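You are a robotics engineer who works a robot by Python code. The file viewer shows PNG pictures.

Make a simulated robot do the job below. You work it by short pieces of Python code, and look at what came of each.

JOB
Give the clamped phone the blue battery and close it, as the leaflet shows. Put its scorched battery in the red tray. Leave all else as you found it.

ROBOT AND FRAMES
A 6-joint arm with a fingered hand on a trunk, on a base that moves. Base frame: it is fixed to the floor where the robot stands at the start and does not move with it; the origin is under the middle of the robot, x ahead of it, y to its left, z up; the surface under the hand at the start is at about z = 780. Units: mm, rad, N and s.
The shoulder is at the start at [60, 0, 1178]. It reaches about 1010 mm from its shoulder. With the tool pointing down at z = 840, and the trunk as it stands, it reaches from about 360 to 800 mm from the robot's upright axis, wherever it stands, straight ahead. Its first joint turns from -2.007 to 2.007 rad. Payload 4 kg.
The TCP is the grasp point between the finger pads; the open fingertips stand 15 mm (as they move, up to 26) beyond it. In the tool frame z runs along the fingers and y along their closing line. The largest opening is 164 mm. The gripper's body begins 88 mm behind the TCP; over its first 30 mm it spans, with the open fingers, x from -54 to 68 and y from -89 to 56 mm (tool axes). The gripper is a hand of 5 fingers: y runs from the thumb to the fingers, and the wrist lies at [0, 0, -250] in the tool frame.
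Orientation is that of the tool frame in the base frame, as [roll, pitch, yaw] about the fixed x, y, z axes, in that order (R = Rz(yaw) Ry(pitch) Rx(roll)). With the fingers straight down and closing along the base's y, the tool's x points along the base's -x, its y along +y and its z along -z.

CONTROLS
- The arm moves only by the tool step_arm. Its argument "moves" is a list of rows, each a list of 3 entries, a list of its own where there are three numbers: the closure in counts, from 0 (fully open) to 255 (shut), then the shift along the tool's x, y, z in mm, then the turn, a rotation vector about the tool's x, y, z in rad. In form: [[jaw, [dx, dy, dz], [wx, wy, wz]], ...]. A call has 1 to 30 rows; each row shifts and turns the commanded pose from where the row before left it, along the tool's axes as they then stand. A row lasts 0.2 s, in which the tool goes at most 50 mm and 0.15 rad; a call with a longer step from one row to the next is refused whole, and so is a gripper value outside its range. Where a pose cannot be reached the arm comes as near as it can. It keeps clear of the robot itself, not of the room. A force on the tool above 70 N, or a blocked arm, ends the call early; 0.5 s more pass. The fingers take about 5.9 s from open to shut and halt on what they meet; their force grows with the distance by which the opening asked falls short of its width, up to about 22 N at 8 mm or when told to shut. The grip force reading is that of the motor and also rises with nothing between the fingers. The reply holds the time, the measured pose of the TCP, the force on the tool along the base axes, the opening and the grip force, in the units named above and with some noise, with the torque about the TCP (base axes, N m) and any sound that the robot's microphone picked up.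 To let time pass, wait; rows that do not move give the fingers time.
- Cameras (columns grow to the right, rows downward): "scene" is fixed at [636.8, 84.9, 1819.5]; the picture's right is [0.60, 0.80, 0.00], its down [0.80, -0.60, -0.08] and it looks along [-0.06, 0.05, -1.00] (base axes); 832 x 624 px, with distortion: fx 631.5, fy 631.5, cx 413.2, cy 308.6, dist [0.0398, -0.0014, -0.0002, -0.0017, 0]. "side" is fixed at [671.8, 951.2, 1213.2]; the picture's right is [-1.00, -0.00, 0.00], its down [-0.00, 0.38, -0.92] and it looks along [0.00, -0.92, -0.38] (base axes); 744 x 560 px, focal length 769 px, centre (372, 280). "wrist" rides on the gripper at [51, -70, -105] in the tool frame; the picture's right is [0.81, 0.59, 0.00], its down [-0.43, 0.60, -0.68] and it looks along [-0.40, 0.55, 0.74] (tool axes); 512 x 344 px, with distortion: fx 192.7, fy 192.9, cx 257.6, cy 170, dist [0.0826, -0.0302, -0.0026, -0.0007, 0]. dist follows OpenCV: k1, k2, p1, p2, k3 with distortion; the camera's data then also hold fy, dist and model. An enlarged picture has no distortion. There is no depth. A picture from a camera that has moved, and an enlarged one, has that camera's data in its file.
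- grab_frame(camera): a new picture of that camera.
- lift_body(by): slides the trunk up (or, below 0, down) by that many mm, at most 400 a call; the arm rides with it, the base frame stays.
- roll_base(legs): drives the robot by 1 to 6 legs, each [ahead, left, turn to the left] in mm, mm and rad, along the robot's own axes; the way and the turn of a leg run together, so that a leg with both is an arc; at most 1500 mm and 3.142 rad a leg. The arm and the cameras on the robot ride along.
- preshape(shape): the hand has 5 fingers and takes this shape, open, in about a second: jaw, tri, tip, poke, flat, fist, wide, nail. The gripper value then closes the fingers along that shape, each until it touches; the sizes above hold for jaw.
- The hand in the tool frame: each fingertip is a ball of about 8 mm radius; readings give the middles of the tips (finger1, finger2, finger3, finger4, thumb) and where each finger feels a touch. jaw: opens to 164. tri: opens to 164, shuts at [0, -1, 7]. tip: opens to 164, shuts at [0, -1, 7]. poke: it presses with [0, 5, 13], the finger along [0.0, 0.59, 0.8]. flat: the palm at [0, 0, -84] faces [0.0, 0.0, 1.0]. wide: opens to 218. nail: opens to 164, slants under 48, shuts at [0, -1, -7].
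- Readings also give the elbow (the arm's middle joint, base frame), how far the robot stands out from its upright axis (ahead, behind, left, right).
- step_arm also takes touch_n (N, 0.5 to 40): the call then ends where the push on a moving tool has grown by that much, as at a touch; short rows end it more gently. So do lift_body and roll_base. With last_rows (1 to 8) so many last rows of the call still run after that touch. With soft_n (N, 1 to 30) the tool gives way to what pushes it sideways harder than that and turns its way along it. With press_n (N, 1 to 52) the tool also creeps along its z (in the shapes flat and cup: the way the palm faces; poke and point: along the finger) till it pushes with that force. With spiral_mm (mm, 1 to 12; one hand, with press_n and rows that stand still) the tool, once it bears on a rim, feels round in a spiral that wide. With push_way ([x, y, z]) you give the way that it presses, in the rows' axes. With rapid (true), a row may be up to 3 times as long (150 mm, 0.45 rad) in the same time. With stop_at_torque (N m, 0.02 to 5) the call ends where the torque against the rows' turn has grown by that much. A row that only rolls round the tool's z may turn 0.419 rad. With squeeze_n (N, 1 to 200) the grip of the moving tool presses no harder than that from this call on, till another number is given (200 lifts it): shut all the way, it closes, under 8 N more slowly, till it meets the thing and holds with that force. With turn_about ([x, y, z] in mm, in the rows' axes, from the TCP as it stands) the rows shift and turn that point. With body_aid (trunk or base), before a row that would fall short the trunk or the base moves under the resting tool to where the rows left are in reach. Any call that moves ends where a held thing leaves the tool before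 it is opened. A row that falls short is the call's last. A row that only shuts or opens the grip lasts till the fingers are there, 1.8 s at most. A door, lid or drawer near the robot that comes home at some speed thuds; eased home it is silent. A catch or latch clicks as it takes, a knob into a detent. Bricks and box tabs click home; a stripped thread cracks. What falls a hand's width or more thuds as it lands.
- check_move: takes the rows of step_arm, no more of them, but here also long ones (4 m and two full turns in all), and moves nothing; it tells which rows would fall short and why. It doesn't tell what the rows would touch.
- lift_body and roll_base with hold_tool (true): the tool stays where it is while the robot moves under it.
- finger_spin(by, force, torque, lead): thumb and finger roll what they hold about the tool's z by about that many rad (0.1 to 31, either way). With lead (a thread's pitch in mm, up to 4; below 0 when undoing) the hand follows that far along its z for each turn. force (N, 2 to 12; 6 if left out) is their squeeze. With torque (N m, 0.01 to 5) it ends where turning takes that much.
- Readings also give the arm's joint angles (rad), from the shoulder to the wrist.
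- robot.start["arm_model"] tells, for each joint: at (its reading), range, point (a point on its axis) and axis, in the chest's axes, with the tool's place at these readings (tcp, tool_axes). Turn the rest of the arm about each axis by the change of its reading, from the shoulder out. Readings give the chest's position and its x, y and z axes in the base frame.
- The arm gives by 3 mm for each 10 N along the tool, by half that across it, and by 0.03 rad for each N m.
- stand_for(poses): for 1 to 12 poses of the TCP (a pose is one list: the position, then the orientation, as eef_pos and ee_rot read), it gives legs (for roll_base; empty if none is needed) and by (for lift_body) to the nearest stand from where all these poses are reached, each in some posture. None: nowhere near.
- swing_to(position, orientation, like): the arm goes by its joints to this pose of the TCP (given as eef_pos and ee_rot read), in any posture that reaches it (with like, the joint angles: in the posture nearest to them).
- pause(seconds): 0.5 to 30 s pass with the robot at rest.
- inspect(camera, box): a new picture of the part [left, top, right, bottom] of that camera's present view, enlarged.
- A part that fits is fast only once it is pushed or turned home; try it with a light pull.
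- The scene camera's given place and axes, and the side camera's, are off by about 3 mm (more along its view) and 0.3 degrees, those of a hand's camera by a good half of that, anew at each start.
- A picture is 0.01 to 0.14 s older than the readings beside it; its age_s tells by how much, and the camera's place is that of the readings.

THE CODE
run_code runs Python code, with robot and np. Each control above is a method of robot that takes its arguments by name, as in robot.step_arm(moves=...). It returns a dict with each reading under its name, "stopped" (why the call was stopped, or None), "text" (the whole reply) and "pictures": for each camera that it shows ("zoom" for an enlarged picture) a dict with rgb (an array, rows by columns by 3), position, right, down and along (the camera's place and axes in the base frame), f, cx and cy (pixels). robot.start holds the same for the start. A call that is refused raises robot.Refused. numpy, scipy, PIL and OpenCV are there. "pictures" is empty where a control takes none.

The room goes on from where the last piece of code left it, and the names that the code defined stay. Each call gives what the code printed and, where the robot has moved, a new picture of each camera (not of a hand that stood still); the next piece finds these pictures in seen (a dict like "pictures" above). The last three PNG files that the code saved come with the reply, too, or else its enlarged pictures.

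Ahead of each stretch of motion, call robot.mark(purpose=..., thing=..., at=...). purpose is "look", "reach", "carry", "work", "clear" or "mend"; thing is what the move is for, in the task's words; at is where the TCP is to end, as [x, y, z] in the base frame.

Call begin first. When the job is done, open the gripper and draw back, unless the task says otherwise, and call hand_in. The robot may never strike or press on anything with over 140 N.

Request:
begin()

```text
The code runs in /workdir/runs/start0.
t: 0.0
eef_pos: [484.8, -186.1, 970.3]
ee_rot: [-3.14, 0.0, 3.142]
ft_force: [0.4, -0.4, -0.3]
torque: [0.03, 0.01, -0.01]
gripper_width: 163.6
grip_force: 0.0
shape: jaw
fingertips: [[84.7, -27.7, 7.5], [52.9, 73.3, 6.6], [-53.0, 72.7, 6.9], [-84.4, -27.7, 7.7], [0.0, -90.4, 7.3]]
joint angles: [0.415, 0.363, 0.0, 2.04, 0.0, 0.738, -1.986]
elbow: [209.9, -66.5, 1493.2]
trunk travel left (down, up): [-706.0, 284.0]
robot x, y, heading: [-2.9, -4.0, -0.002]
stands out: [581.0, 308.0, 308.0, 308.0]
chest position: [1.3, 0.9, 1177.9]
chest axes: [[1.0, 0.0, -0.0012], [0.0, 1.0, -0.0002], [0.0012, 0.0002, 1.0]]
at 0 s; pictures: scene, wrist, side
```

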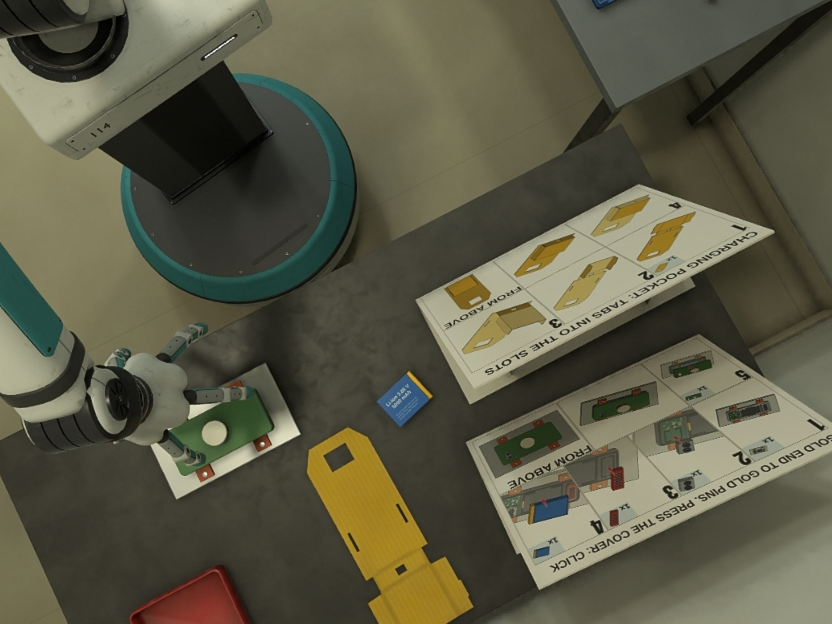

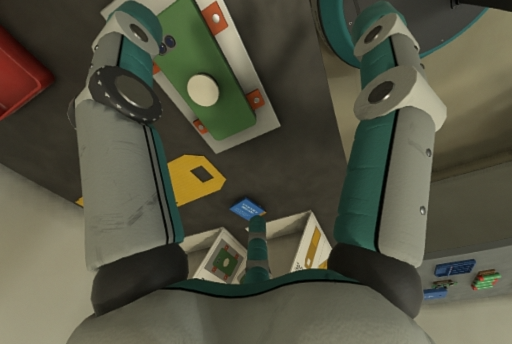

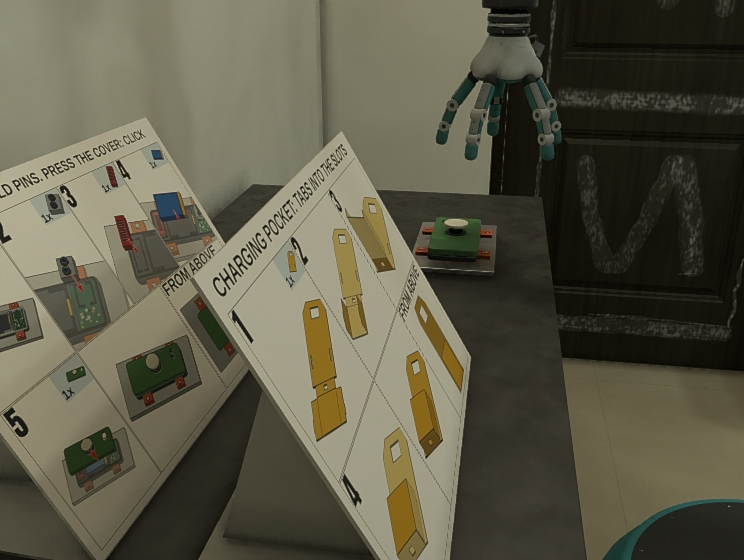

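```python
from PIL import Image
import cv2
print(robot.start.keys())
print(robot.start['arm_model'])
def sv(name,rgb): Image.fromarray(np.asarray(rgb).astype(np.uint8)).save(name)
r=robot.inspect(camera='scene',box=[460,325,832,604]); z=r['pictures']['zoom']; print(z['rgb'].shape,{k:v for k,v in z.items() if k!='rgb'})
sv('a.png',np.rot90(z['rgb'],2))
r=robot.inspect(camera='scene',box=[140,350,320,510]); z=r['pictures']['zoom']; sv('b.png',z['rgb'])
r=robot.inspect(camera='side',box=[0,110,260,540]); z=r['pictures']['zoom']; sv('c.png',z['rgb'])
```

```text
dict_keys(['stopped', 'text', 't', 'eef_pos', 'ee_rot', 'ft_force', 'torque', 'gripper_width', 'grip_force', 'shape', 'fingertips', 'joint angles', 'elbow', 'trunk travel left (down, up)', 'robot x, y, heading', 'stands out', 'chest position', 'chest axes', 'pictures', 'arm_model'])
{'at': [0.41521, 0.36355, 0.0, 2.03994, -0.00017, 0.7381, -1.98601], 'range': [[-1.95477, 1.95477], [-0.31416, 2.70526], [0.0, 0.0], [0.03491, 2.56563], [-2.86234, 2.86234], [-1.41372, 1.41372], [-3.00197, 3.00197]], 'point': [[58.7, -0.2, -99.6], [58.6, -0.2, 0.4], [92.9, -15.4, 99.4], [206.3, -65.5, 316.4], [312.5, -112.2, 247.1], [482.0, -186.8, 43.9], [482.0, -186.8, -26.1]], 'axis': [[0.0012, 0.0002, -1.0], [0.4033, 0.915, 0.0006], [0.0, 0.0, 0.0], [0.4033, 0.915, 0.0006], [0.6166, -0.2713, -0.739], [0.4033, 0.9151, 0.0006], [0.0011, 0.0001, -1.0]], 'slides': [False, False, False, False, False, False, False], 'tcp': [482.2, -186.8, -206.1], 'tool_axes': [[-1.0, -0.0001, -0.0011], [-0.0001, 1.0, 0.0001], [0.0011, 0.0001, -1.0]]}
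(627, 832, 3) {'position': array([ 636.8,   84.9, 1819.5]), 'right': array([0.6, 0.8, 0. ]), 'down': array([ 0.7975, -0.5981, -0.0792]), 'along': array([-0.0633,  0.0475, -0.9969]), 'f': 1430.8, 'cx': -105.1, 'cy': -36.7, 'age_s': 0.02}
at 0 s; pictures: a.png, b.png, c.png
```

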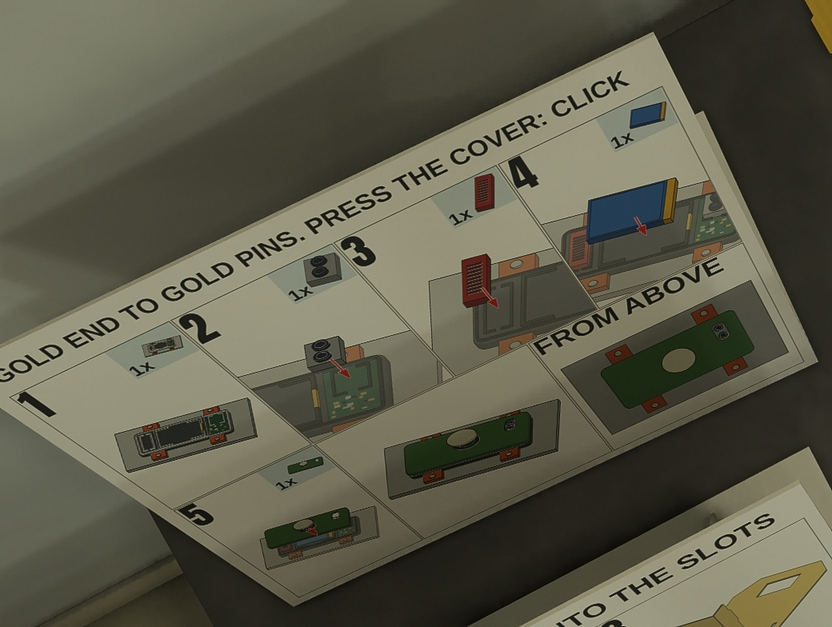

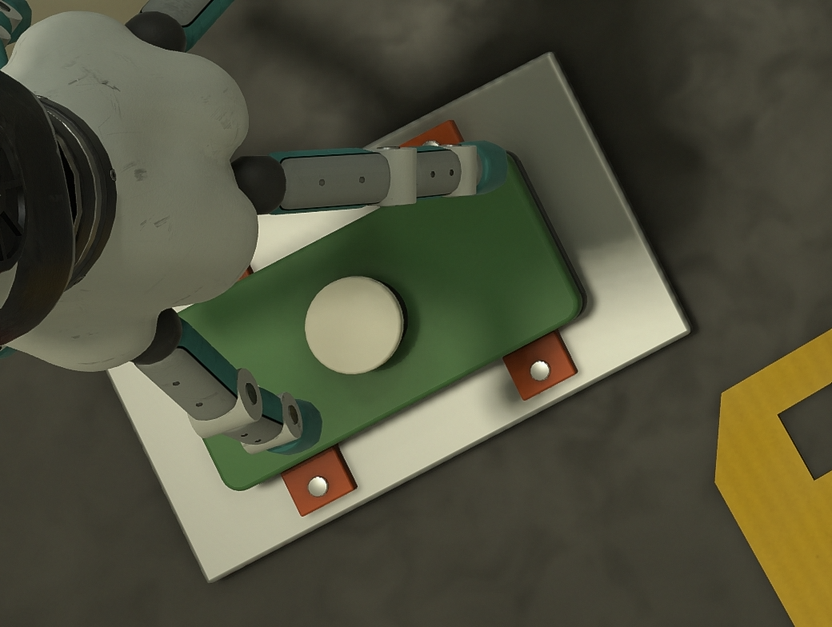

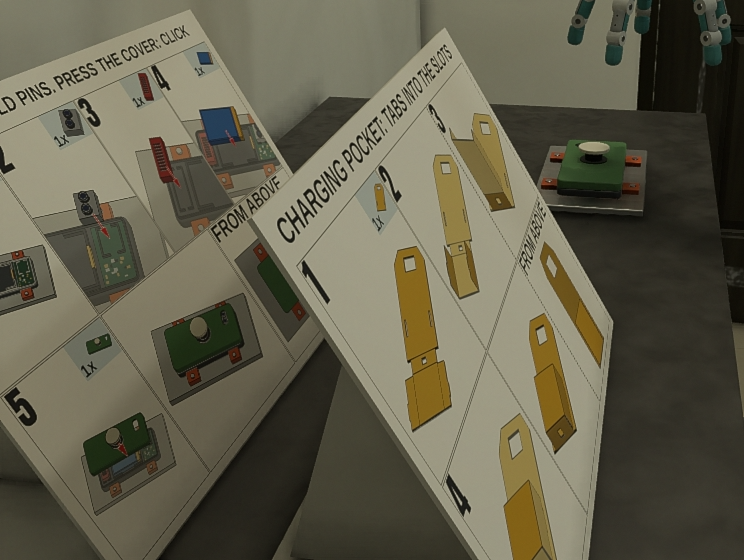

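```python
def zoom(cam,box,name=None,rot=0):
    r=robot.inspect(camera=cam,box=[int(b) for b in box]); z=r['pictures']['zoom']
    if name: sv(name,np.rot90(z['rgb'],rot))
    return z
z=zoom('scene',[490,440,650,560],'a.png',2)
z=zoom('scene',[470,380,670,490],'b.png',2)
zs=zoom('side',[400,200,510,283],'c.png')
```

```text
at 0 s; pictures: a.png, b.png, c.png
```

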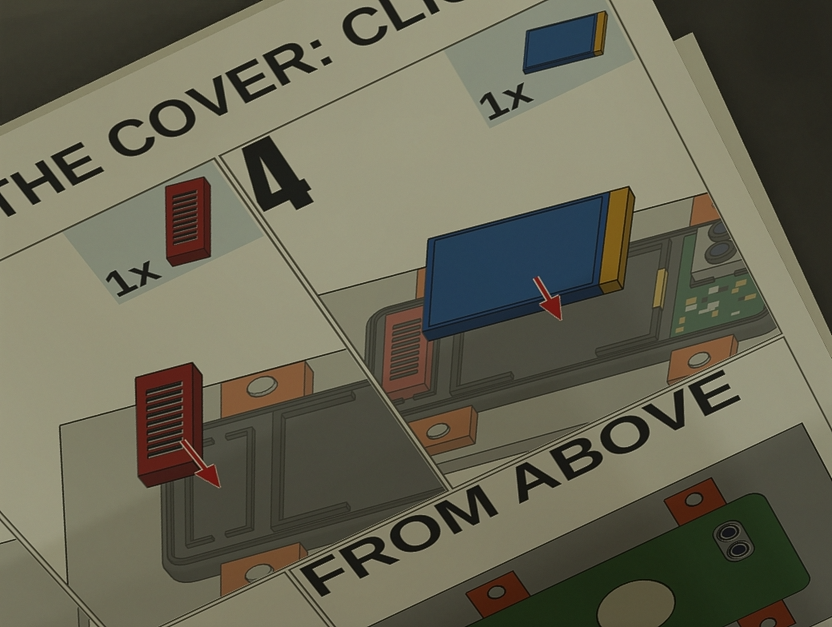

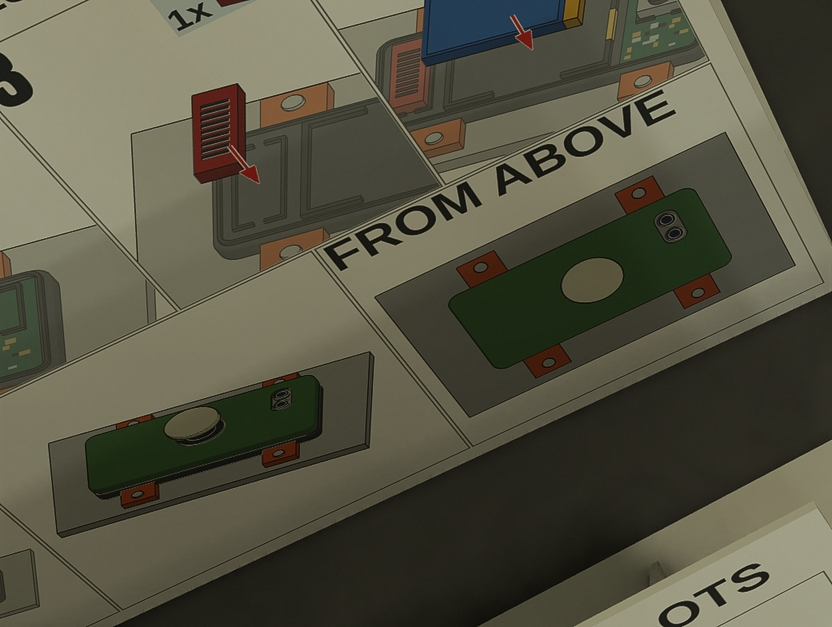

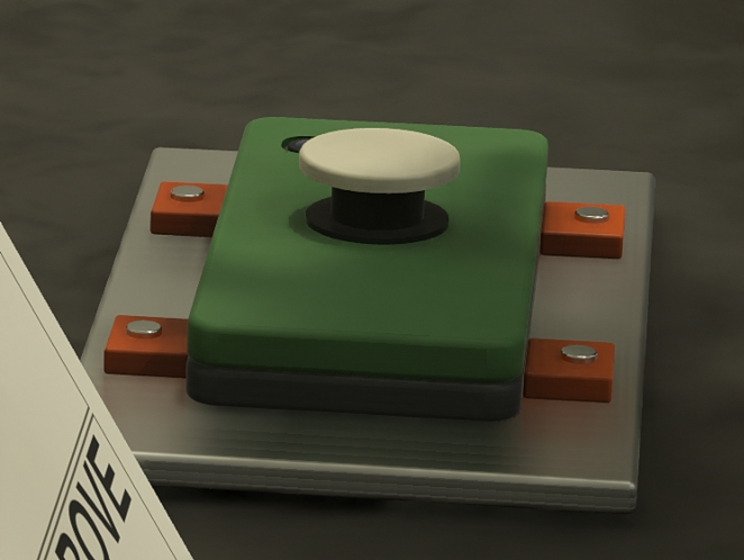

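```python
zb=zoom('scene',[350,355,460,438],'a.png')
zw=zoom('wrist',[130,0,300,160],'b.png')
z=zoom('side',[0,330,230,530],'c.png')
```

```text
at 0 s; pictures: a.png, b.png, c.png
```

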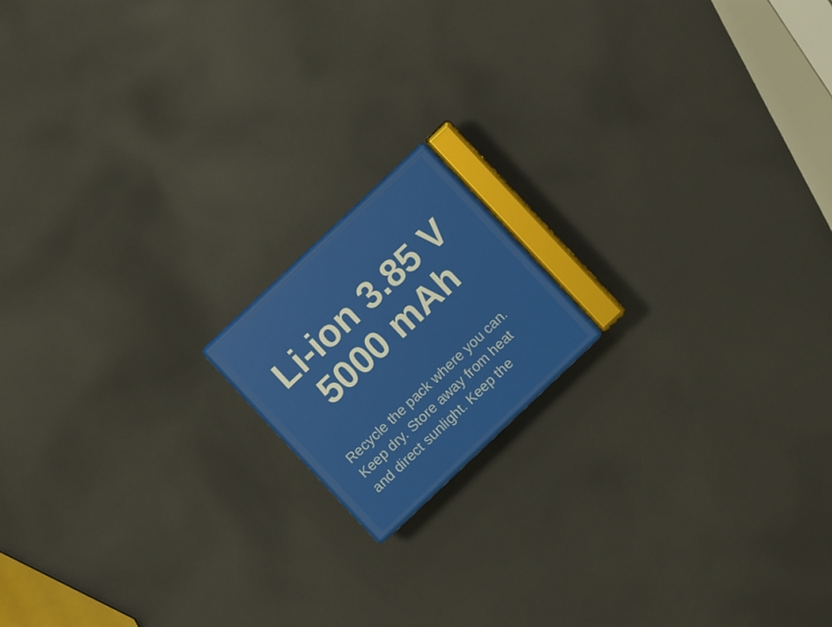

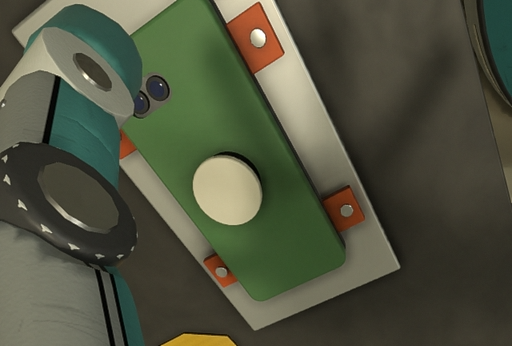

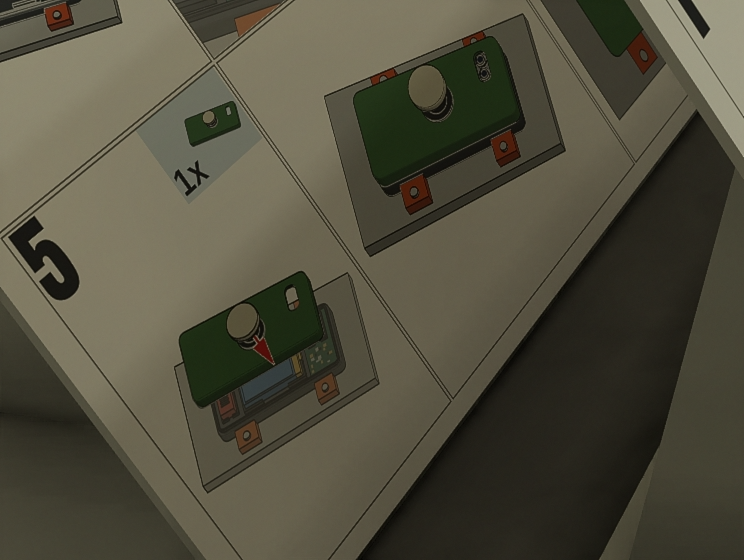

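```python
from scipy.spatial.transform import Rotation as Rot
def ray(p,u,v):
    if 'dist' in p and p.get('dist') is not None:
        K=np.array([[p['f'],0,p['cx']],[0,p.get('fy',p['f']),p['cy']],[0,0,1]])
        xy=cv2.undistortPoints(np.array([[[u,v]]],float),K,np.array(p['dist'],float))[0,0]
    else:
        xy=((u-p['cx'])/p['f'],(v-p['cy'])/p['f'])
    d=np.array(p['right'])*xy[0]+np.array(p['down'])*xy[1]+np.array(p['along'])
    return np.array(p['position'],float),d/np.linalg.norm(d)
def onz(p,u,v,z):
    o,d=ray(p,u,v); return o+d*(z-o[2])/d[2]
def tri(*obs):
    A=np.zeros((3,3));b=np.zeros(3);rs=[]
    for p,u,v in obs:
        o,d=ray(p,u,v);M=np.eye(3)-np.outer(d,d);A+=M;b+=M@o;rs.append((o,M))
    X=np.linalg.solve(A,b)
    return X,[round(float(np.linalg.norm(M@(X-o))),2) for o,M in rs]
def proj(p,X):
    X=np.array(X,float)-np.array(p['position'])
    c=np.array([X@np.array(p['right']),X@np.array(p['down']),X@np.array(p['along'])])
    if 'dist' in p and p.get('dist') is not None:
        K=np.array([[p['f'],0,p['cx']],[0,p.get('fy',p['f']),p['cy']],[0,0,1]])
        return cv2.projectPoints(c.reshape(1,3),np.zeros(3),np.zeros(3),K,np.array(p['dist'],float))[0].ravel()
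    return np.array([p['f']*c[0]/c[2]+p['cx'],p['f']*c[1]/c[2]+p['cy']])
np.set_printoptions(precision=2,suppress=True,linewidth=150)
P0=robot.start['pictures']
for k in P0: print(k,{a:b for a,b in P0[k].items() if a!='rgb'})
zp=zoom('scene',[140,350,320,510])
print('knob',tri((zp,354,325),(zs,380,154)), tri((zp,354,325),(zs,380,154),(zw,227,190)))
print('screw +x +y',tri((zp,540,370),(zs,144,327)),tri((zp,540,370),(zs,144,327),(zw,221,271)))
print('screw +x -y',tri((zp,318,486),(zs,187,191)))
print('screw -x +y',tri((zw,347,210),(zs,579,351)))
print('screw -x -y',tri((zw,258,38),(zs,591,213)))
print('plate -x+y',tri((zp,551,53),(zs,637,484)),tri((zp,551,53),(zs,637,484),(zw,399,267)))
print('plate +x-y',tri((zp,208,581),(zs,155,148)))
for uv in [(203,351),(381,542),(624,312),(447,121)]: print(onz(zb,*uv,787))
for uv in [(131,612),(220,566),(250,622)]: print('tray',onz(P0['scene'],*uv,800))
```

```text
scene {'position': array([ 636.8,   84.9, 1819.5]), 'right': array([0.6, 0.8, 0. ]), 'down': array([ 0.8 , -0.6 , -0.08]), 'along': array([-0.06,  0.05, -1.  ]), 'f': 631.5, 'cx': 413.2, 'cy': 308.6, 'fy': 631.5, 'dist': array([ 0.04, -0.  , -0.  , -0.  ,  0.  ]), 'model': 'radial', 'age_s': 0.02}
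wrist {'position': array([ 434.2, -257.5, 1075.6]), 'right': array([-0.81,  0.59,  0.  ]), 'down': array([0.43, 0.6 , 0.68]), 'along': array([ 0.4 ,  0.55, -0.74]), 'f': 192.7, 'cx': 257.6, 'cy': 170.0, 'fy': 192.9, 'dist': array([ 0.08, -0.03, -0.  , -0.  ,  0.  ]), 'model': 'radial', 'age_s': 0.045}
side {'position': array([ 671.8,  951.2, 1213.2]), 'right': array([-1., -0.,  0.]), 'down': array([-0.  ,  0.38, -0.92]), 'along': array([ 0.  , -0.92, -0.38]), 'f': 769.3, 'cx': 372.0, 'cy': 280.0, 'age_s': 0.034}
knob (array([ 542.88, -228.6 ,  826.05]), [1.02, 1.02]) (array([ 543.21, -224.66,  828.64]), [3.2, 1.5, 2.48])
screw +x +y (array([ 600.39, -187.88,  796.98]), [0.77, 0.77]) (array([ 600.67, -183.59,  800.38]), [3.37, 1.87, 2.68])
screw +x -y (array([ 584.15, -286.67,  797.2 ]), [0.7, 0.7])
screw -x +y (array([ 502.15, -163.83,  800.26]), [0.65, 0.65])
screw -x -y (array([ 486.26, -261.91,  800.15]), [0.65, 0.65])
plate -x+y (array([ 496.92, -110.79,  788.45]), [1.83, 1.83]) (array([ 498.01, -107.29,  792.  ]), [3.22, 2.91, 2.46])
plate +x-y (array([ 588.19, -347.56,  788.61]), [0.35, 0.35])
[656.62  -3.49 787.  ]
[711.89   2.8  787.  ]
[704.11  73.64 787.  ]
[648.74  67.72 787.  ]
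tray [ 686.3  -492.42  800.  ]
tray [ 713.07 -346.61  800.  ]
tray [ 808.83 -357.45  800.  ]
at 0 s; pictures: 011_zoom.png
```

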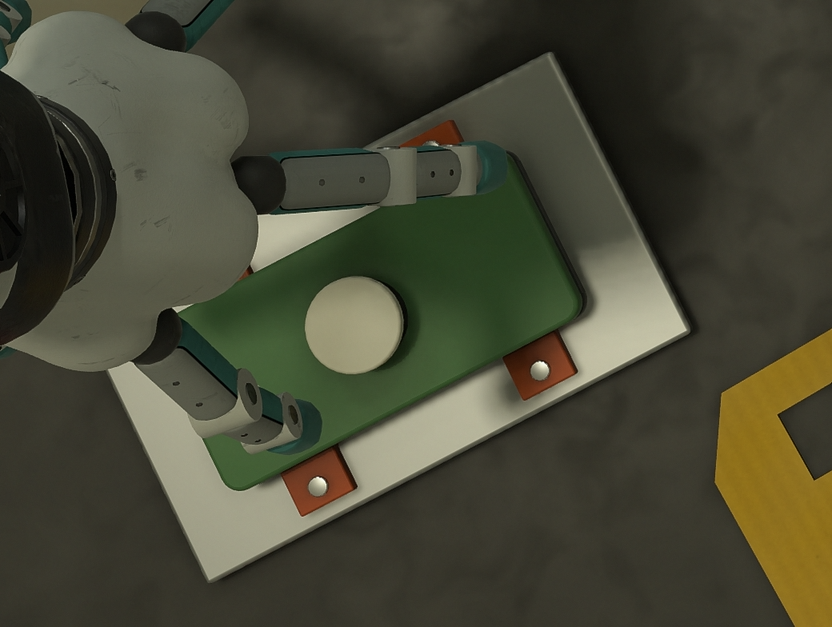

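```python
def projN(p,X):
    X=np.asarray(X,float).reshape(-1,3)-np.array(p['position'])
    c=X@np.array([p['right'],p['down'],p['along']]).T
    x=c[:,0]/c[:,2];y=c[:,1]/c[:,2]
    if p.get('dist') is not None:
        k1,k2,p1,p2,k3=p['dist'];r2=x*x+y*y;f=1+k1*r2+k2*r2**2+k3*r2**3
        x,y=x*f+2*p1*x*y+p2*(r2+2*x*x),y*f+p1*(r2+2*y*y)+2*p2*x*y
    return np.stack([p['f']*x+p['cx'],p.get('fy',p['f'])*y+p['cy']],1)
def ortho(p,x0,x1,y0,y1,z,s=1.0,grid=50,gain=1.0):
    # picture up = +x, left = +y
    xs=np.arange(x1,x0,-1/s);ys=np.arange(y1,y0,-1/s)
    Y,X=np.meshgrid(ys,xs)
    uv=projN(p,np.stack([X,Y,np.full_like(X,z)],-1)).reshape(*X.shape,2).astype(np.float32)
    im=cv2.remap(np.asarray(p['rgb']).astype(np.uint8),uv[...,0],uv[...,1],cv2.INTER_CUBIC)
    im=np.clip(im*float(gain),0,255).astype(np.uint8)
    if grid:
        ov=im.copy()
        for x in np.arange(np.ceil(x0/grid)*grid,x1,grid):
            r=int(round((x1-x)*s));cv2.line(ov,(0,r),(im.shape[1],r),(255,255,255),1);cv2.putText(im,str(int(x)),(0,r),0,0.35,(255,255,0),1);cv2.putText(ov,str(int(x)),(0,r),0,0.35,(255,255,0),1)
        for y in np.arange(np.ceil(y0/grid)*grid,y1,grid):
            c=int(round((y1-y)*s));cv2.line(ov,(c,0),(c,im.shape[0]),(255,255,255),1);cv2.putText(im,str(int(y)),(c,10),0,0.35,(255,255,0),1);cv2.putText(ov,str(int(y)),(c,10),0,0.35,(255,255,0),1)
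        im=cv2.addWeighted(im,0.75,ov,0.25,0)
    return im
sv('a.png',ortho(P0['scene'],300,1050,-650,400,780,1.0,50,1.3))
zh=zoom('side',[420,20,590,170],'b.png')
zh2=zoom('scene',[90,305,280,480],'c.png')
print(robot.stand_for(poses=[[543,-222,820,np.pi,0,np.pi/2],[750,-415,800,np.pi,0,np.pi/2],[680,35,790,np.pi,0,-np.pi/2],[500,0,800,np.pi,0,np.pi/2]])['text'])
```

```text
legs: [[150.0, -150.0, 0.0]]
by: 0.0
at 0 s; pictures: scene, wrist, side, a.png, b.png, c.png
```

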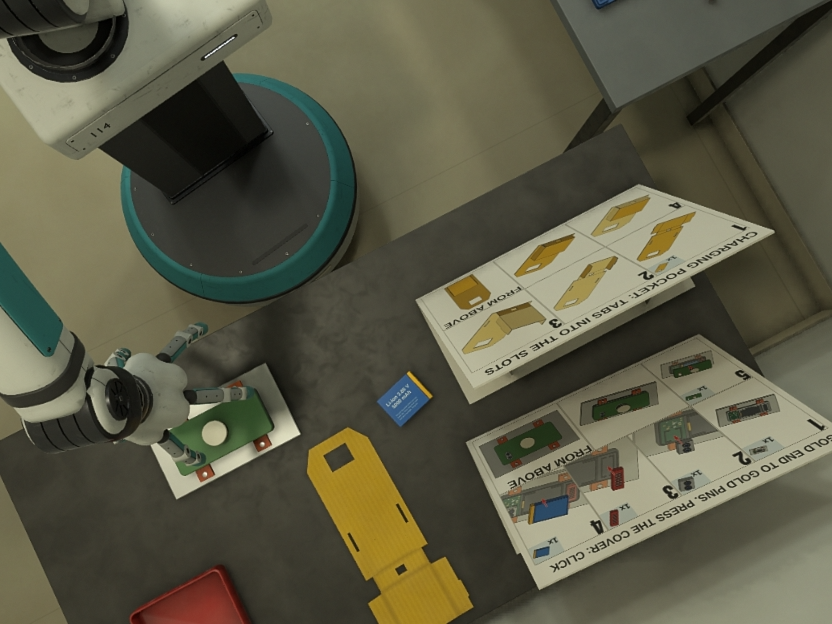

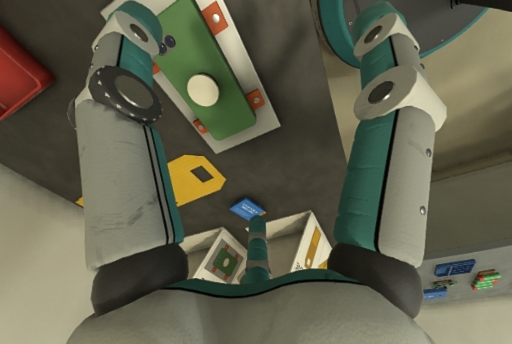

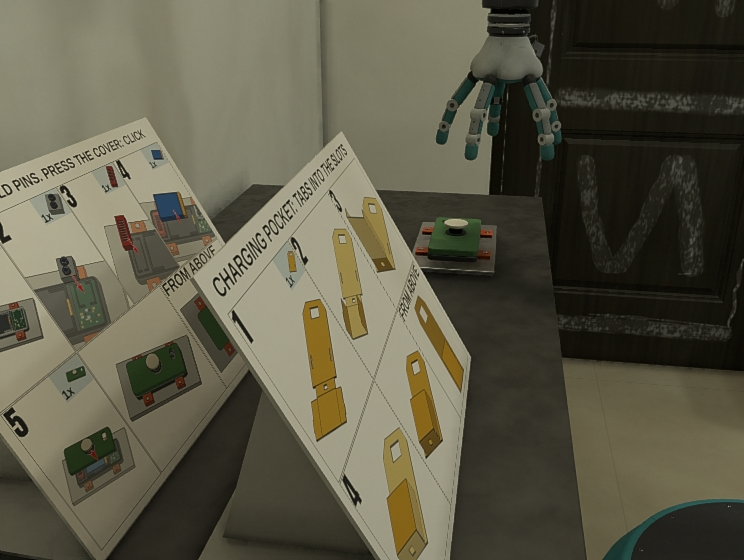

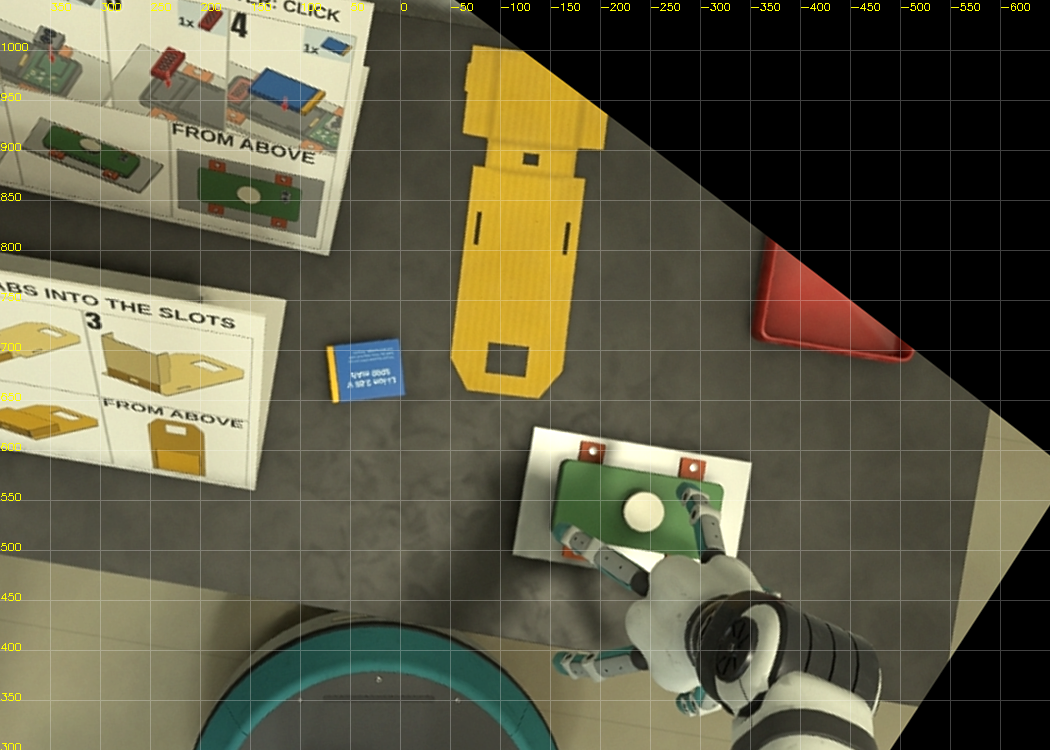

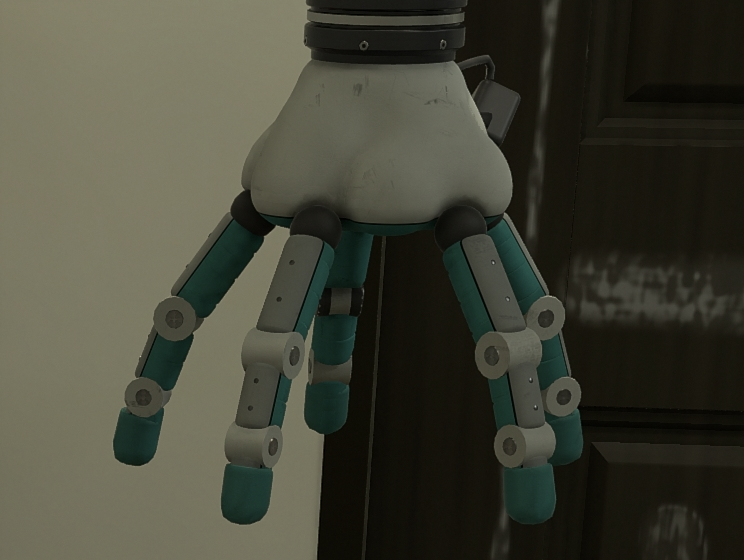

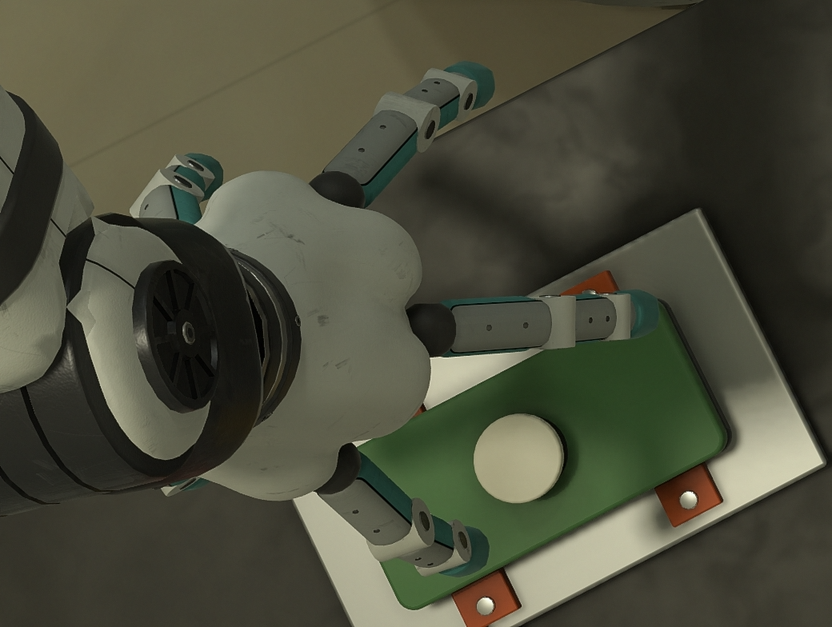

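```python
S=robot.start
def Rm(s): return Rot.from_euler('xyz',s['ee_rot']).as_matrix()
def Rdown(deg): return Rot.from_euler('xyz',[np.pi,0,np.radians(deg)]).as_matrix()
def tips(s): return np.array(s['eef_pos'])+np.array(s['fingertips'])@Rm(s).T
print(projN(zh,tips(S)));print(projN(zh2,tips(S)))
def jaw(w): return int(round(np.clip(255*(1-w/164.),0,255)))
def rows_from(poses,jaws,p0,R0):
    rows=[];p=np.array(p0,float);R=R0
    for (q,Q),j in zip(poses,jaws):
        rows.append([int(j),[float(x) for x in R.T@(q-p)],[float(x) for x in Rot.from_matrix(R.T@Q).as_rotvec()]]);p=q;R=Q
    return rows
def yawof(R): return np.degrees(np.arctan2(R[1,0],R[0,0]))
def ease(n,a=0.25):
    t=(np.arange(n)+0.5)/n; v=np.minimum(1,np.minimum(t,1-t)/a); return np.cumsum(v)/v.sum()
def curve(pts,r=40):
    pts=[np.array(p,float) for p in pts];out=[pts[0]]
    for i in range(1,len(pts)-1):
        a,b,c=pts[i-1],pts[i],pts[i+1]
        la,lc=np.linalg.norm((a-b)[:3]),np.linalg.norm((c-b)[:3])
        A=b+(a-b)*min(r/la,0.5);C=b+(c-b)*min(r/lc,0.5)
        for t in np.linspace(0,1,12): out.append((1-t)**2*A+2*t*(1-t)*b+t*t*C)
    out.append(pts[-1]);return np.array(out)
def plan(pts,n,j,r=40,start=None):
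    # pts: [x,y,z,yaw_deg]; starts from the tracked commanded pose
    st=np.array(CMD if start is None else start,float)
    C=curve([st]+list(pts),r)
    d=np.diff(C,axis=0);L=np.r_[0,np.cumsum(np.maximum(np.linalg.norm(d[:,:3],axis=1),np.abs(np.radians(d[:,3]))*333)+1e-9)]
    s=ease(n)*L[-1];Q=np.stack([np.interp(s,L,C[:,k]) for k in range(4)],1)
    js=[j]*n if np.isscalar(j) else j
    return rows_from([(q[:3],Rdown(q[3])) for q in Q],js,st[:3],Rdown(st[3]))
LOG=[]
def show(s):
    print(s['text'])
def go(pts,n,j,r=40,extra=0,**kw):
    global CMD,S
    rows=plan(pts,n,j,r); rows+= [[rows[-1][0],[0,0,0],[0,0,0]]]*extra
    S=robot.step_arm(moves=rows,**kw);LOG.append(S)
    CMD=np.array(pts[-1],float)
    if S['stopped']: print('STOPPED',S['stopped'])
    show(S);return S
CMD=np.array([485,-186.5,970.3,180.])
rows=plan([[543,-224,885,80.7]],20,jaw(62))
print(max(np.linalg.norm(r[2]) for r in rows))
print(robot.check_move(moves=rows)['text'])
robot.mark(purpose='reach',thing="knob of the phone's cover",at=[543,-224,835])
go([[543,-224,885,80.7]],20,jaw(62))
```

```text
[[555.09 449.54]
 [528.17 505.04]
 [245.61 505.17]
 [140.3  449.64]
 [325.71 417.36]]
[[215.25 166.65]
 [482.84  72.96]
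 [645.98 300.3 ]
 [476.18 531.87]
 [206.79 450.59]]
0.11554079648202495
every row is in reach
fingertips at the last pose, as now bent (base frame): [[527.0, -136.0, 878.0], [622.0, -184.0, 878.0], [605.0, -288.0, 878.0], [500.0, -303.0, 878.0], [452.0, -210.0, 878.0]]
t: 5.0
eef_pos: [542.9, -224.4, 885.0]
ee_rot: [-3.138, 0.0, 1.411]
ft_force: [-0.2, 0.4, 0.1]
torque: [-0.02, -0.01, 0.0]
gripper_width: 63.5
grip_force: 0.0
shape: jaw
fingertips: [[36.9, -11.9, 6.0], [22.4, 31.6, 6.0], [-22.4, 30.6, 5.8], [-37.1, -11.1, 6.3], [0.0, -38.8, 6.4]]
joint angles: [0.436, 0.67, 0.0, 1.803, 0.0, 0.67, -0.276]
elbow: [286.9, -105.2, 1429.7]
joints allow a turn about the tool's z of: [3.142, -2.618]
trunk travel left (down, up): [-706.0, 284.0]
robot x, y, heading: [-2.9, -4.0, -0.002]
stands out: [616.0, 308.0, 308.0, 308.0]
chest position: [1.7, 0.6, 1177.9]
chest axes: [[1.0, 0.0, -0.0015], [0.0, 1.0, 0.0001], [0.0015, -0.0001, 1.0]]
at 5 s; pictures: scene, wrist, side
```

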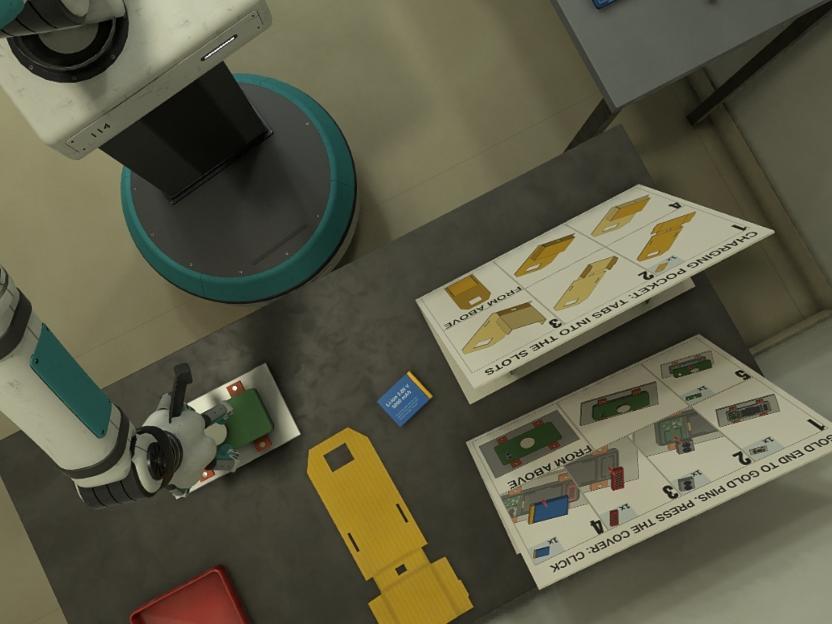

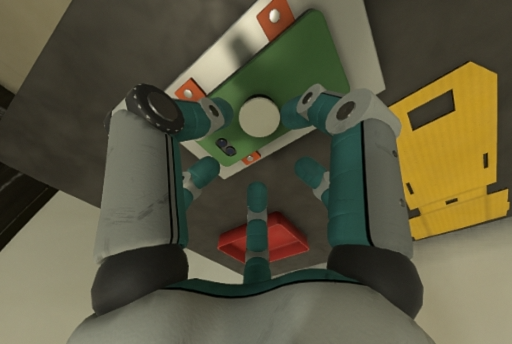

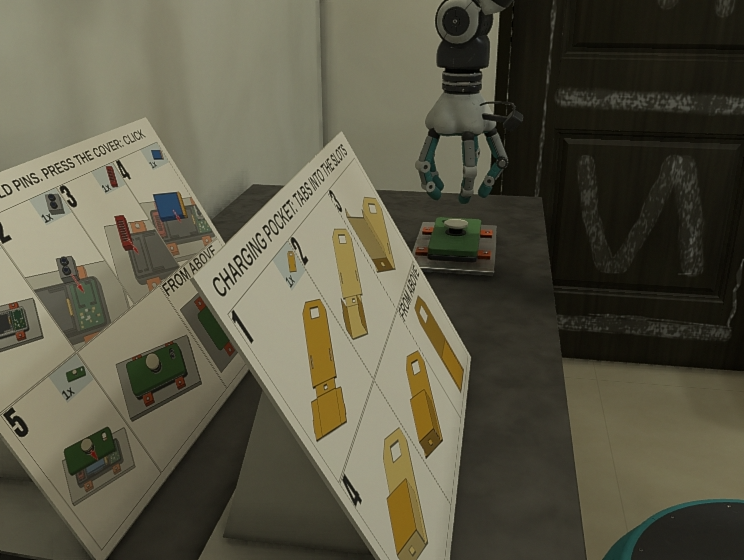

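```python
P1=dict(seen);S1=S
w1=zoom('wrist',[165,0,385,175],'a.png')
s1=zoom('side',[390,160,530,280],'b.png')
w1t=zoom('wrist',[200,200,325,284],'c.png')
print(projN(s1,tips(S)))
print({k:v for k,v in w1.items() if k!='rgb'})
print(projN(w1,[[543,-224,828],[502.15,-163.83,800.26],[486.26,-261.91,800.15]]))
```

```text
[[388.32 179.94]
 [259.77 162.18]
 [274.1  125.99]
 [397.76 121.01]
 [474.66 153.83]]
{'position': array([ 482.5, -164.1,  989.6]), 'right': array([ 0.71,  0.7 , -0.  ]), 'down': array([ 0.52, -0.52,  0.67]), 'along': array([ 0.47, -0.48, -0.74]), 'f': 399.3, 'cx': 221.7, 'cy': 335.0, 'age_s': 0.037}
[[224.01 230.56]
 [260.21  19.43]
 [ 82.06 176.92]]
at 5 s; pictures: a.png, b.png, c.png
```

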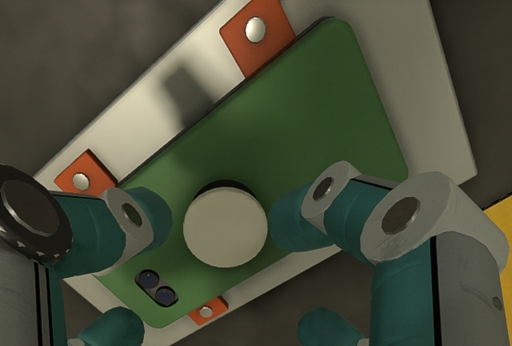

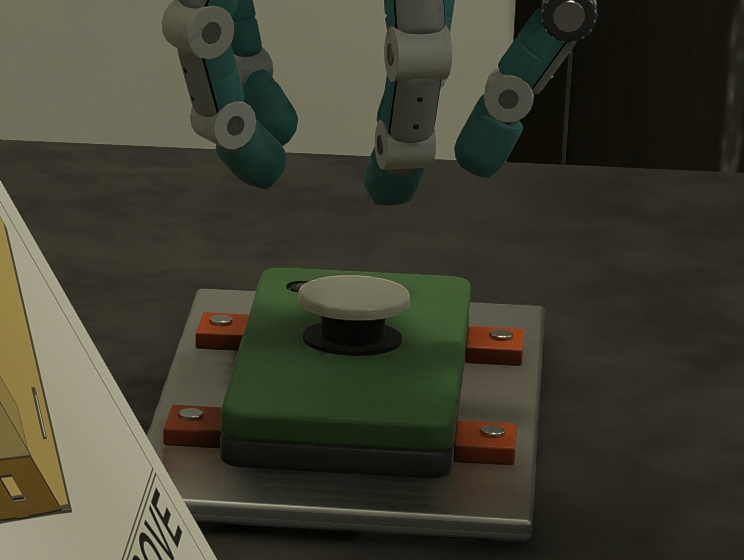

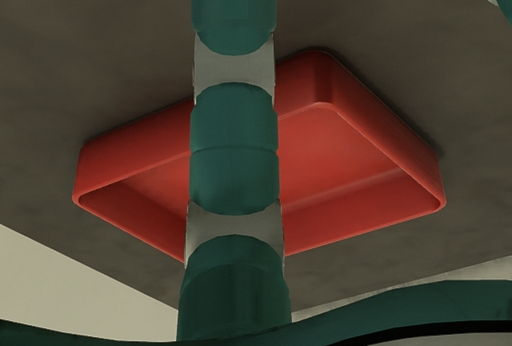

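```python
from scipy.optimize import least_squares
OBS=[]  # (cam, viewid, pic, name or xyz, u, v, sigma)
def add(cam,vid,p,d,sg=1.0):
    for k,uv in d.items(): OBS.append((cam,vid,p,k,uv[0],uv[1],sg))
def addfix(cam,p,X,uv,sg):
    for x,(u,v) in zip(X,uv): OBS.append((cam,None,p,np.array(x),u,v,sg))
add('scene',None,zp,dict(knob=(354,325),sPP=(540,370),sPM=(318,486)),1.0)
add('scene',None,zp,dict(pMP=(551,53),pPM=(208,581),pPP=(689,331)),2.0)
add('side',None,zs,dict(knob=(380,154),sPP=(144,327),sPM=(187,191),sMP=(579,351),sMM=(591,213)),1.5)
add('side',None,zs,dict(pMP=(638,485),pPM=(154,147),pMM=(655,172)),3)
add('wrist',0,zw,dict(knob=(227,190),sPP=(221,271.5),sMP=(347,210.5),sMM=(258,38)),1.0)
add('wrist',0,zw,dict(pMP=(399,267),pPP=(255,330)),1.5)
add('wrist',1,w1,dict(knob=(225,229),sMP=(255,30),sMM=(80.5,181.5),sPM=(206,311.5)),1.0)
add('wrist',1,w1,dict(pPP=(477,177)),2.0)
addfix('side',zh,tips(robot.start)[[1,2,3,4]],[(530,502),(246,502),(136,444),(326,412)],4)
addfix('side',s1,tips(S1)[[0,1,2,4]],[(391,179),(260,160),(273,121),(480,151)],4)
addfix('scene',zh2,tips(robot.start)[[0,1,2,3]],[(203,174),(472,84),(636,312),(466,548)],6)
def adj(p,c):
    A=np.array([p['right'],p['down'],p['along']],float).T
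    U,_,Vt=np.linalg.svd(A);A=U@Vt
    B=A@Rot.from_rotvec(c[3:6]).as_matrix()
    q=dict(p);q['position']=np.array(p['position'])+A@c[:3];q['right'],q['down'],q['along']=B.T
    return q
CAL={};PT={}
def bundle():
    names=sorted({o[3] for o in OBS if isinstance(o[3],str)});vids=sorted({o[1] for o in OBS if o[1] is not None})
    X0=[]
    for n in names:
        ob=[(o[2],o[4],o[5]) for o in OBS if isinstance(o[3],str) and o[3]==n]
        X0.append(tri(*ob)[0] if len(ob)>1 else onz(*ob[0],790))
    X0=np.array(X0);cams=['scene','side','wrist']
    def unp(x): return dict(zip(cams,x[:18].reshape(3,6))),dict(zip(vids,x[18:18+6*len(vids)].reshape(-1,6))),dict(zip(names,x[18+6*len(vids):].reshape(-1,3)))
    def res(x):
        C,V,X=unp(x);r=[]
        for cam,vid,p,k,u,v,sg in OBS:
            c=C[cam]+(V[vid] if vid is not None else 0)
            r+=list((projN(adj(p,c),X[k] if isinstance(k,str) else k)[0]-[u,v])/sg)
        for cam in cams:
            f=0.55 if cam=='wrist' else 1
            r+=list(C[cam]/(f*np.array([2.5,2.5,4,.004,.004,.004])))
        for v in vids: r+=list(V[v]/np.array([.4,.4,.4,.0015,.0015,.0015]))
        for pre in 'sp':
            g=[X[n][2] for n in names if n[0]==pre and len(n)==3]
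            r+=list((np.array(g)-np.mean(g))/0.1)
        r+=list((np.array([X[n] for n in names])-X0).ravel()/200)
        return np.array(r)
    sol=least_squares(res,np.r_[np.zeros(18+6*len(vids)),X0.ravel()],x_scale='jac')
    C,V,X=unp(sol.x);CAL.update(C);CAL['V']=V;PT.update(X)
    sd=unp(np.sqrt(np.diag(np.linalg.inv(sol.jac.T@sol.jac))))[2]
    print('cost',sol.cost,len(OBS))
    for c in C: print(c,C[c][:3],np.degrees(C[c][3:]))
    for n in names: print(n,X[n],sd[n])
    return sol
sol=bundle()
zsA=adj(zs,CAL['side']);zpA=adj(zp,CAL['scene'])
k=PT['knob']
for z in range(806,832,2): print(z,projN(zsA,[k[0],k[1],z]))
print('cover corners',tri((zpA,583,312),(zsA,187,326)))
print('screw mean',np.mean([PT[n] for n in ['sPP','sPM','sMP','sMM']],0))
d=PT['sPP']+PT['sMP']-PT['sPM']-PT['sMM'];print(np.degrees(np.arctan2(d[1],d[0])))
d=PT['sPP']-PT['sMP']+PT['sPM']-PT['sMM'];print(np.degrees(np.arctan2(d[1],d[0]))+90)
wA=adj(w1t,CAL['wrist'])
print('tray corner',tri((wA,322,103),(adj(P0['scene'],CAL['scene']),219,567)))
for uv in [(322,103),(74,199),(445,204)]: print(onz(wA,*uv,808))
```

```text
cost 12.420632962883504 37
scene [ 1.1  -1.66 -0.56] [ 0.16  0.16 -0.05]
side [-1.01  0.18  3.74] [-0.02  0.04  0.11]
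wrist [ 0.27 -0.65 -2.1 ] [ 0.09  0.05 -0.04]
knob [ 542.81 -222.79  826.57] [0.44 0.59 0.71]
pMM [ 461.33 -320.01  790.07] [1.04 3.12 0.86]
pMP [ 497.24 -104.77  790.06] [0.64 0.89 0.86]
pPM [ 588.24 -340.76  790.07] [0.76 1.16 0.86]
pPP [ 624.14 -126.12  790.07] [0.84 0.81 0.86]
sMM [ 485.73 -263.86  798.4 ] [0.47 0.64 0.69]
sMP [ 501.95 -165.32  798.43] [0.46 0.61 0.68]
sPM [ 584.08 -280.16  798.42] [0.52 0.74 0.69]
sPP [ 600.38 -181.61  798.43] [0.51 0.68 0.69]
806 [[376.67 237.55]]
808 [[377.01 229.6 ]]
810 [[377.35 221.64]]
812 [[377.69 213.67]]
814 [[378.02 205.68]]
816 [[378.36 197.69]]
818 [[378.7  189.69]]
820 [[379.04 181.68]]
822 [[379.38 173.66]]
824 [[379.72 165.63]]
826 [[380.06 157.58]]
828 [[380.4  149.53]]
830 [[380.74 141.47]]
cover corners (array([ 592.46, -151.49,  809.67]), [0.13, 0.13])
screw mean [ 543.03 -222.74  798.42]
80.63212703731746
80.59633891456548
tray corner (array([ 710.84, -340.83,  809.1 ]), [2.3, 2.3])
[ 712.24 -344.63  808.  ]
[ 690.72 -486.18  808.  ]
[ 823.47 -361.39  808.  ]
at 5 s; pictures: none, as the robot has not moved
```

```python
robot.mark(purpose='reach',thing="knob of the phone's cover",at=[542.9,-222.8,826])
go([[542.9,-222.7,826.0,80.6]],8,jaw(50))
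Z=[0,0,0]
S=robot.step_arm(moves=[[255,Z,Z]]*2,squeeze_n=20);show(S);Sg=S
s2=zoom('side',[400,190,520,285],'a.png')
w2=zoom('wrist',[130,0,400,220],'b.png')
```

```text
t: 6.9
eef_pos: [541.5, -224.1, 826.9]
ee_rot: [-3.138, 0.0, 1.411]
ft_force: [-0.3, 0.3, 0.7]
torque: [0.0, -0.04, -0.01]
gripper_width: 49.7
grip_force: 0.1
shape: jaw
fingertips: [[31.4, -9.9, 6.0], [19.1, 25.8, 7.1], [-19.1, 25.7, 6.3], [-31.3, -9.9, 5.3], [0.0, -33.7, 6.2]]
touch: [-, [16.3, 27.0, 16.6], -, -, -]
joint angles: [0.435, 0.794, 0.0, 1.778, 0.0, 0.571, -0.274]
elbow: [315.3, -116.7, 1397.5]
joints allow a turn about the tool's z of: [3.142, -2.618]
trunk travel left (down, up): [-706.0, 284.0]
robot x, y, heading: [-2.9, -4.0, -0.002]
stands out: [611.0, 308.0, 308.0, 308.0]
chest position: [1.8, 0.6, 1177.9]
chest axes: [[1.0, 0.0, -0.0016], [0.0, 1.0, 0.0001], [0.0016, -0.0001, 1.0]]
t: 8.7
eef_pos: [541.0, -222.6, 825.5]
ee_rot: [-3.138, -0.001, 1.41]
ft_force: [1.3, 0.9, -0.7]
mean force: [0.91, 0.04, 1.15]
torque: [0.06, -0.03, 0.05]
gripper_width: 30.1
grip_force: 19.5
shape: jaw
fingertips: [[20.3, -6.9, 6.1], [12.4, 18.8, 5.9], [-12.7, 16.9, 5.2], [-19.0, -5.7, 5.7], [0.3, -21.2, 5.6]]
touch: [[19.6, -5.9, 4.2], [11.3, 16.9, 6.8], [-10.6, 15.3, 5.9], [-16.8, -5.4, 1.5], [-0.3, -19.7, 6.5]]
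joint angles: [0.435, 0.796, 0.0, 1.778, 0.003, 0.571, -0.278]
elbow: [311.2, -118.0, 1396.8]
joints allow a turn about the tool's z of: [3.142, -2.618]
trunk travel left (down, up): [-706.0, 284.0]
robot x, y, heading: [-2.9, -4.0, -0.002]
stands out: [605.0, 308.0, 308.0, 308.0]
chest position: [1.0, -0.4, 1178.2]
chest axes: [[1.0, 0.0, -0.0019], [0.0, 1.0, 0.0001], [0.0019, -0.0001, 1.0]]
at 9 s; pictures: scene, wrist, side, a.png, b.png
```

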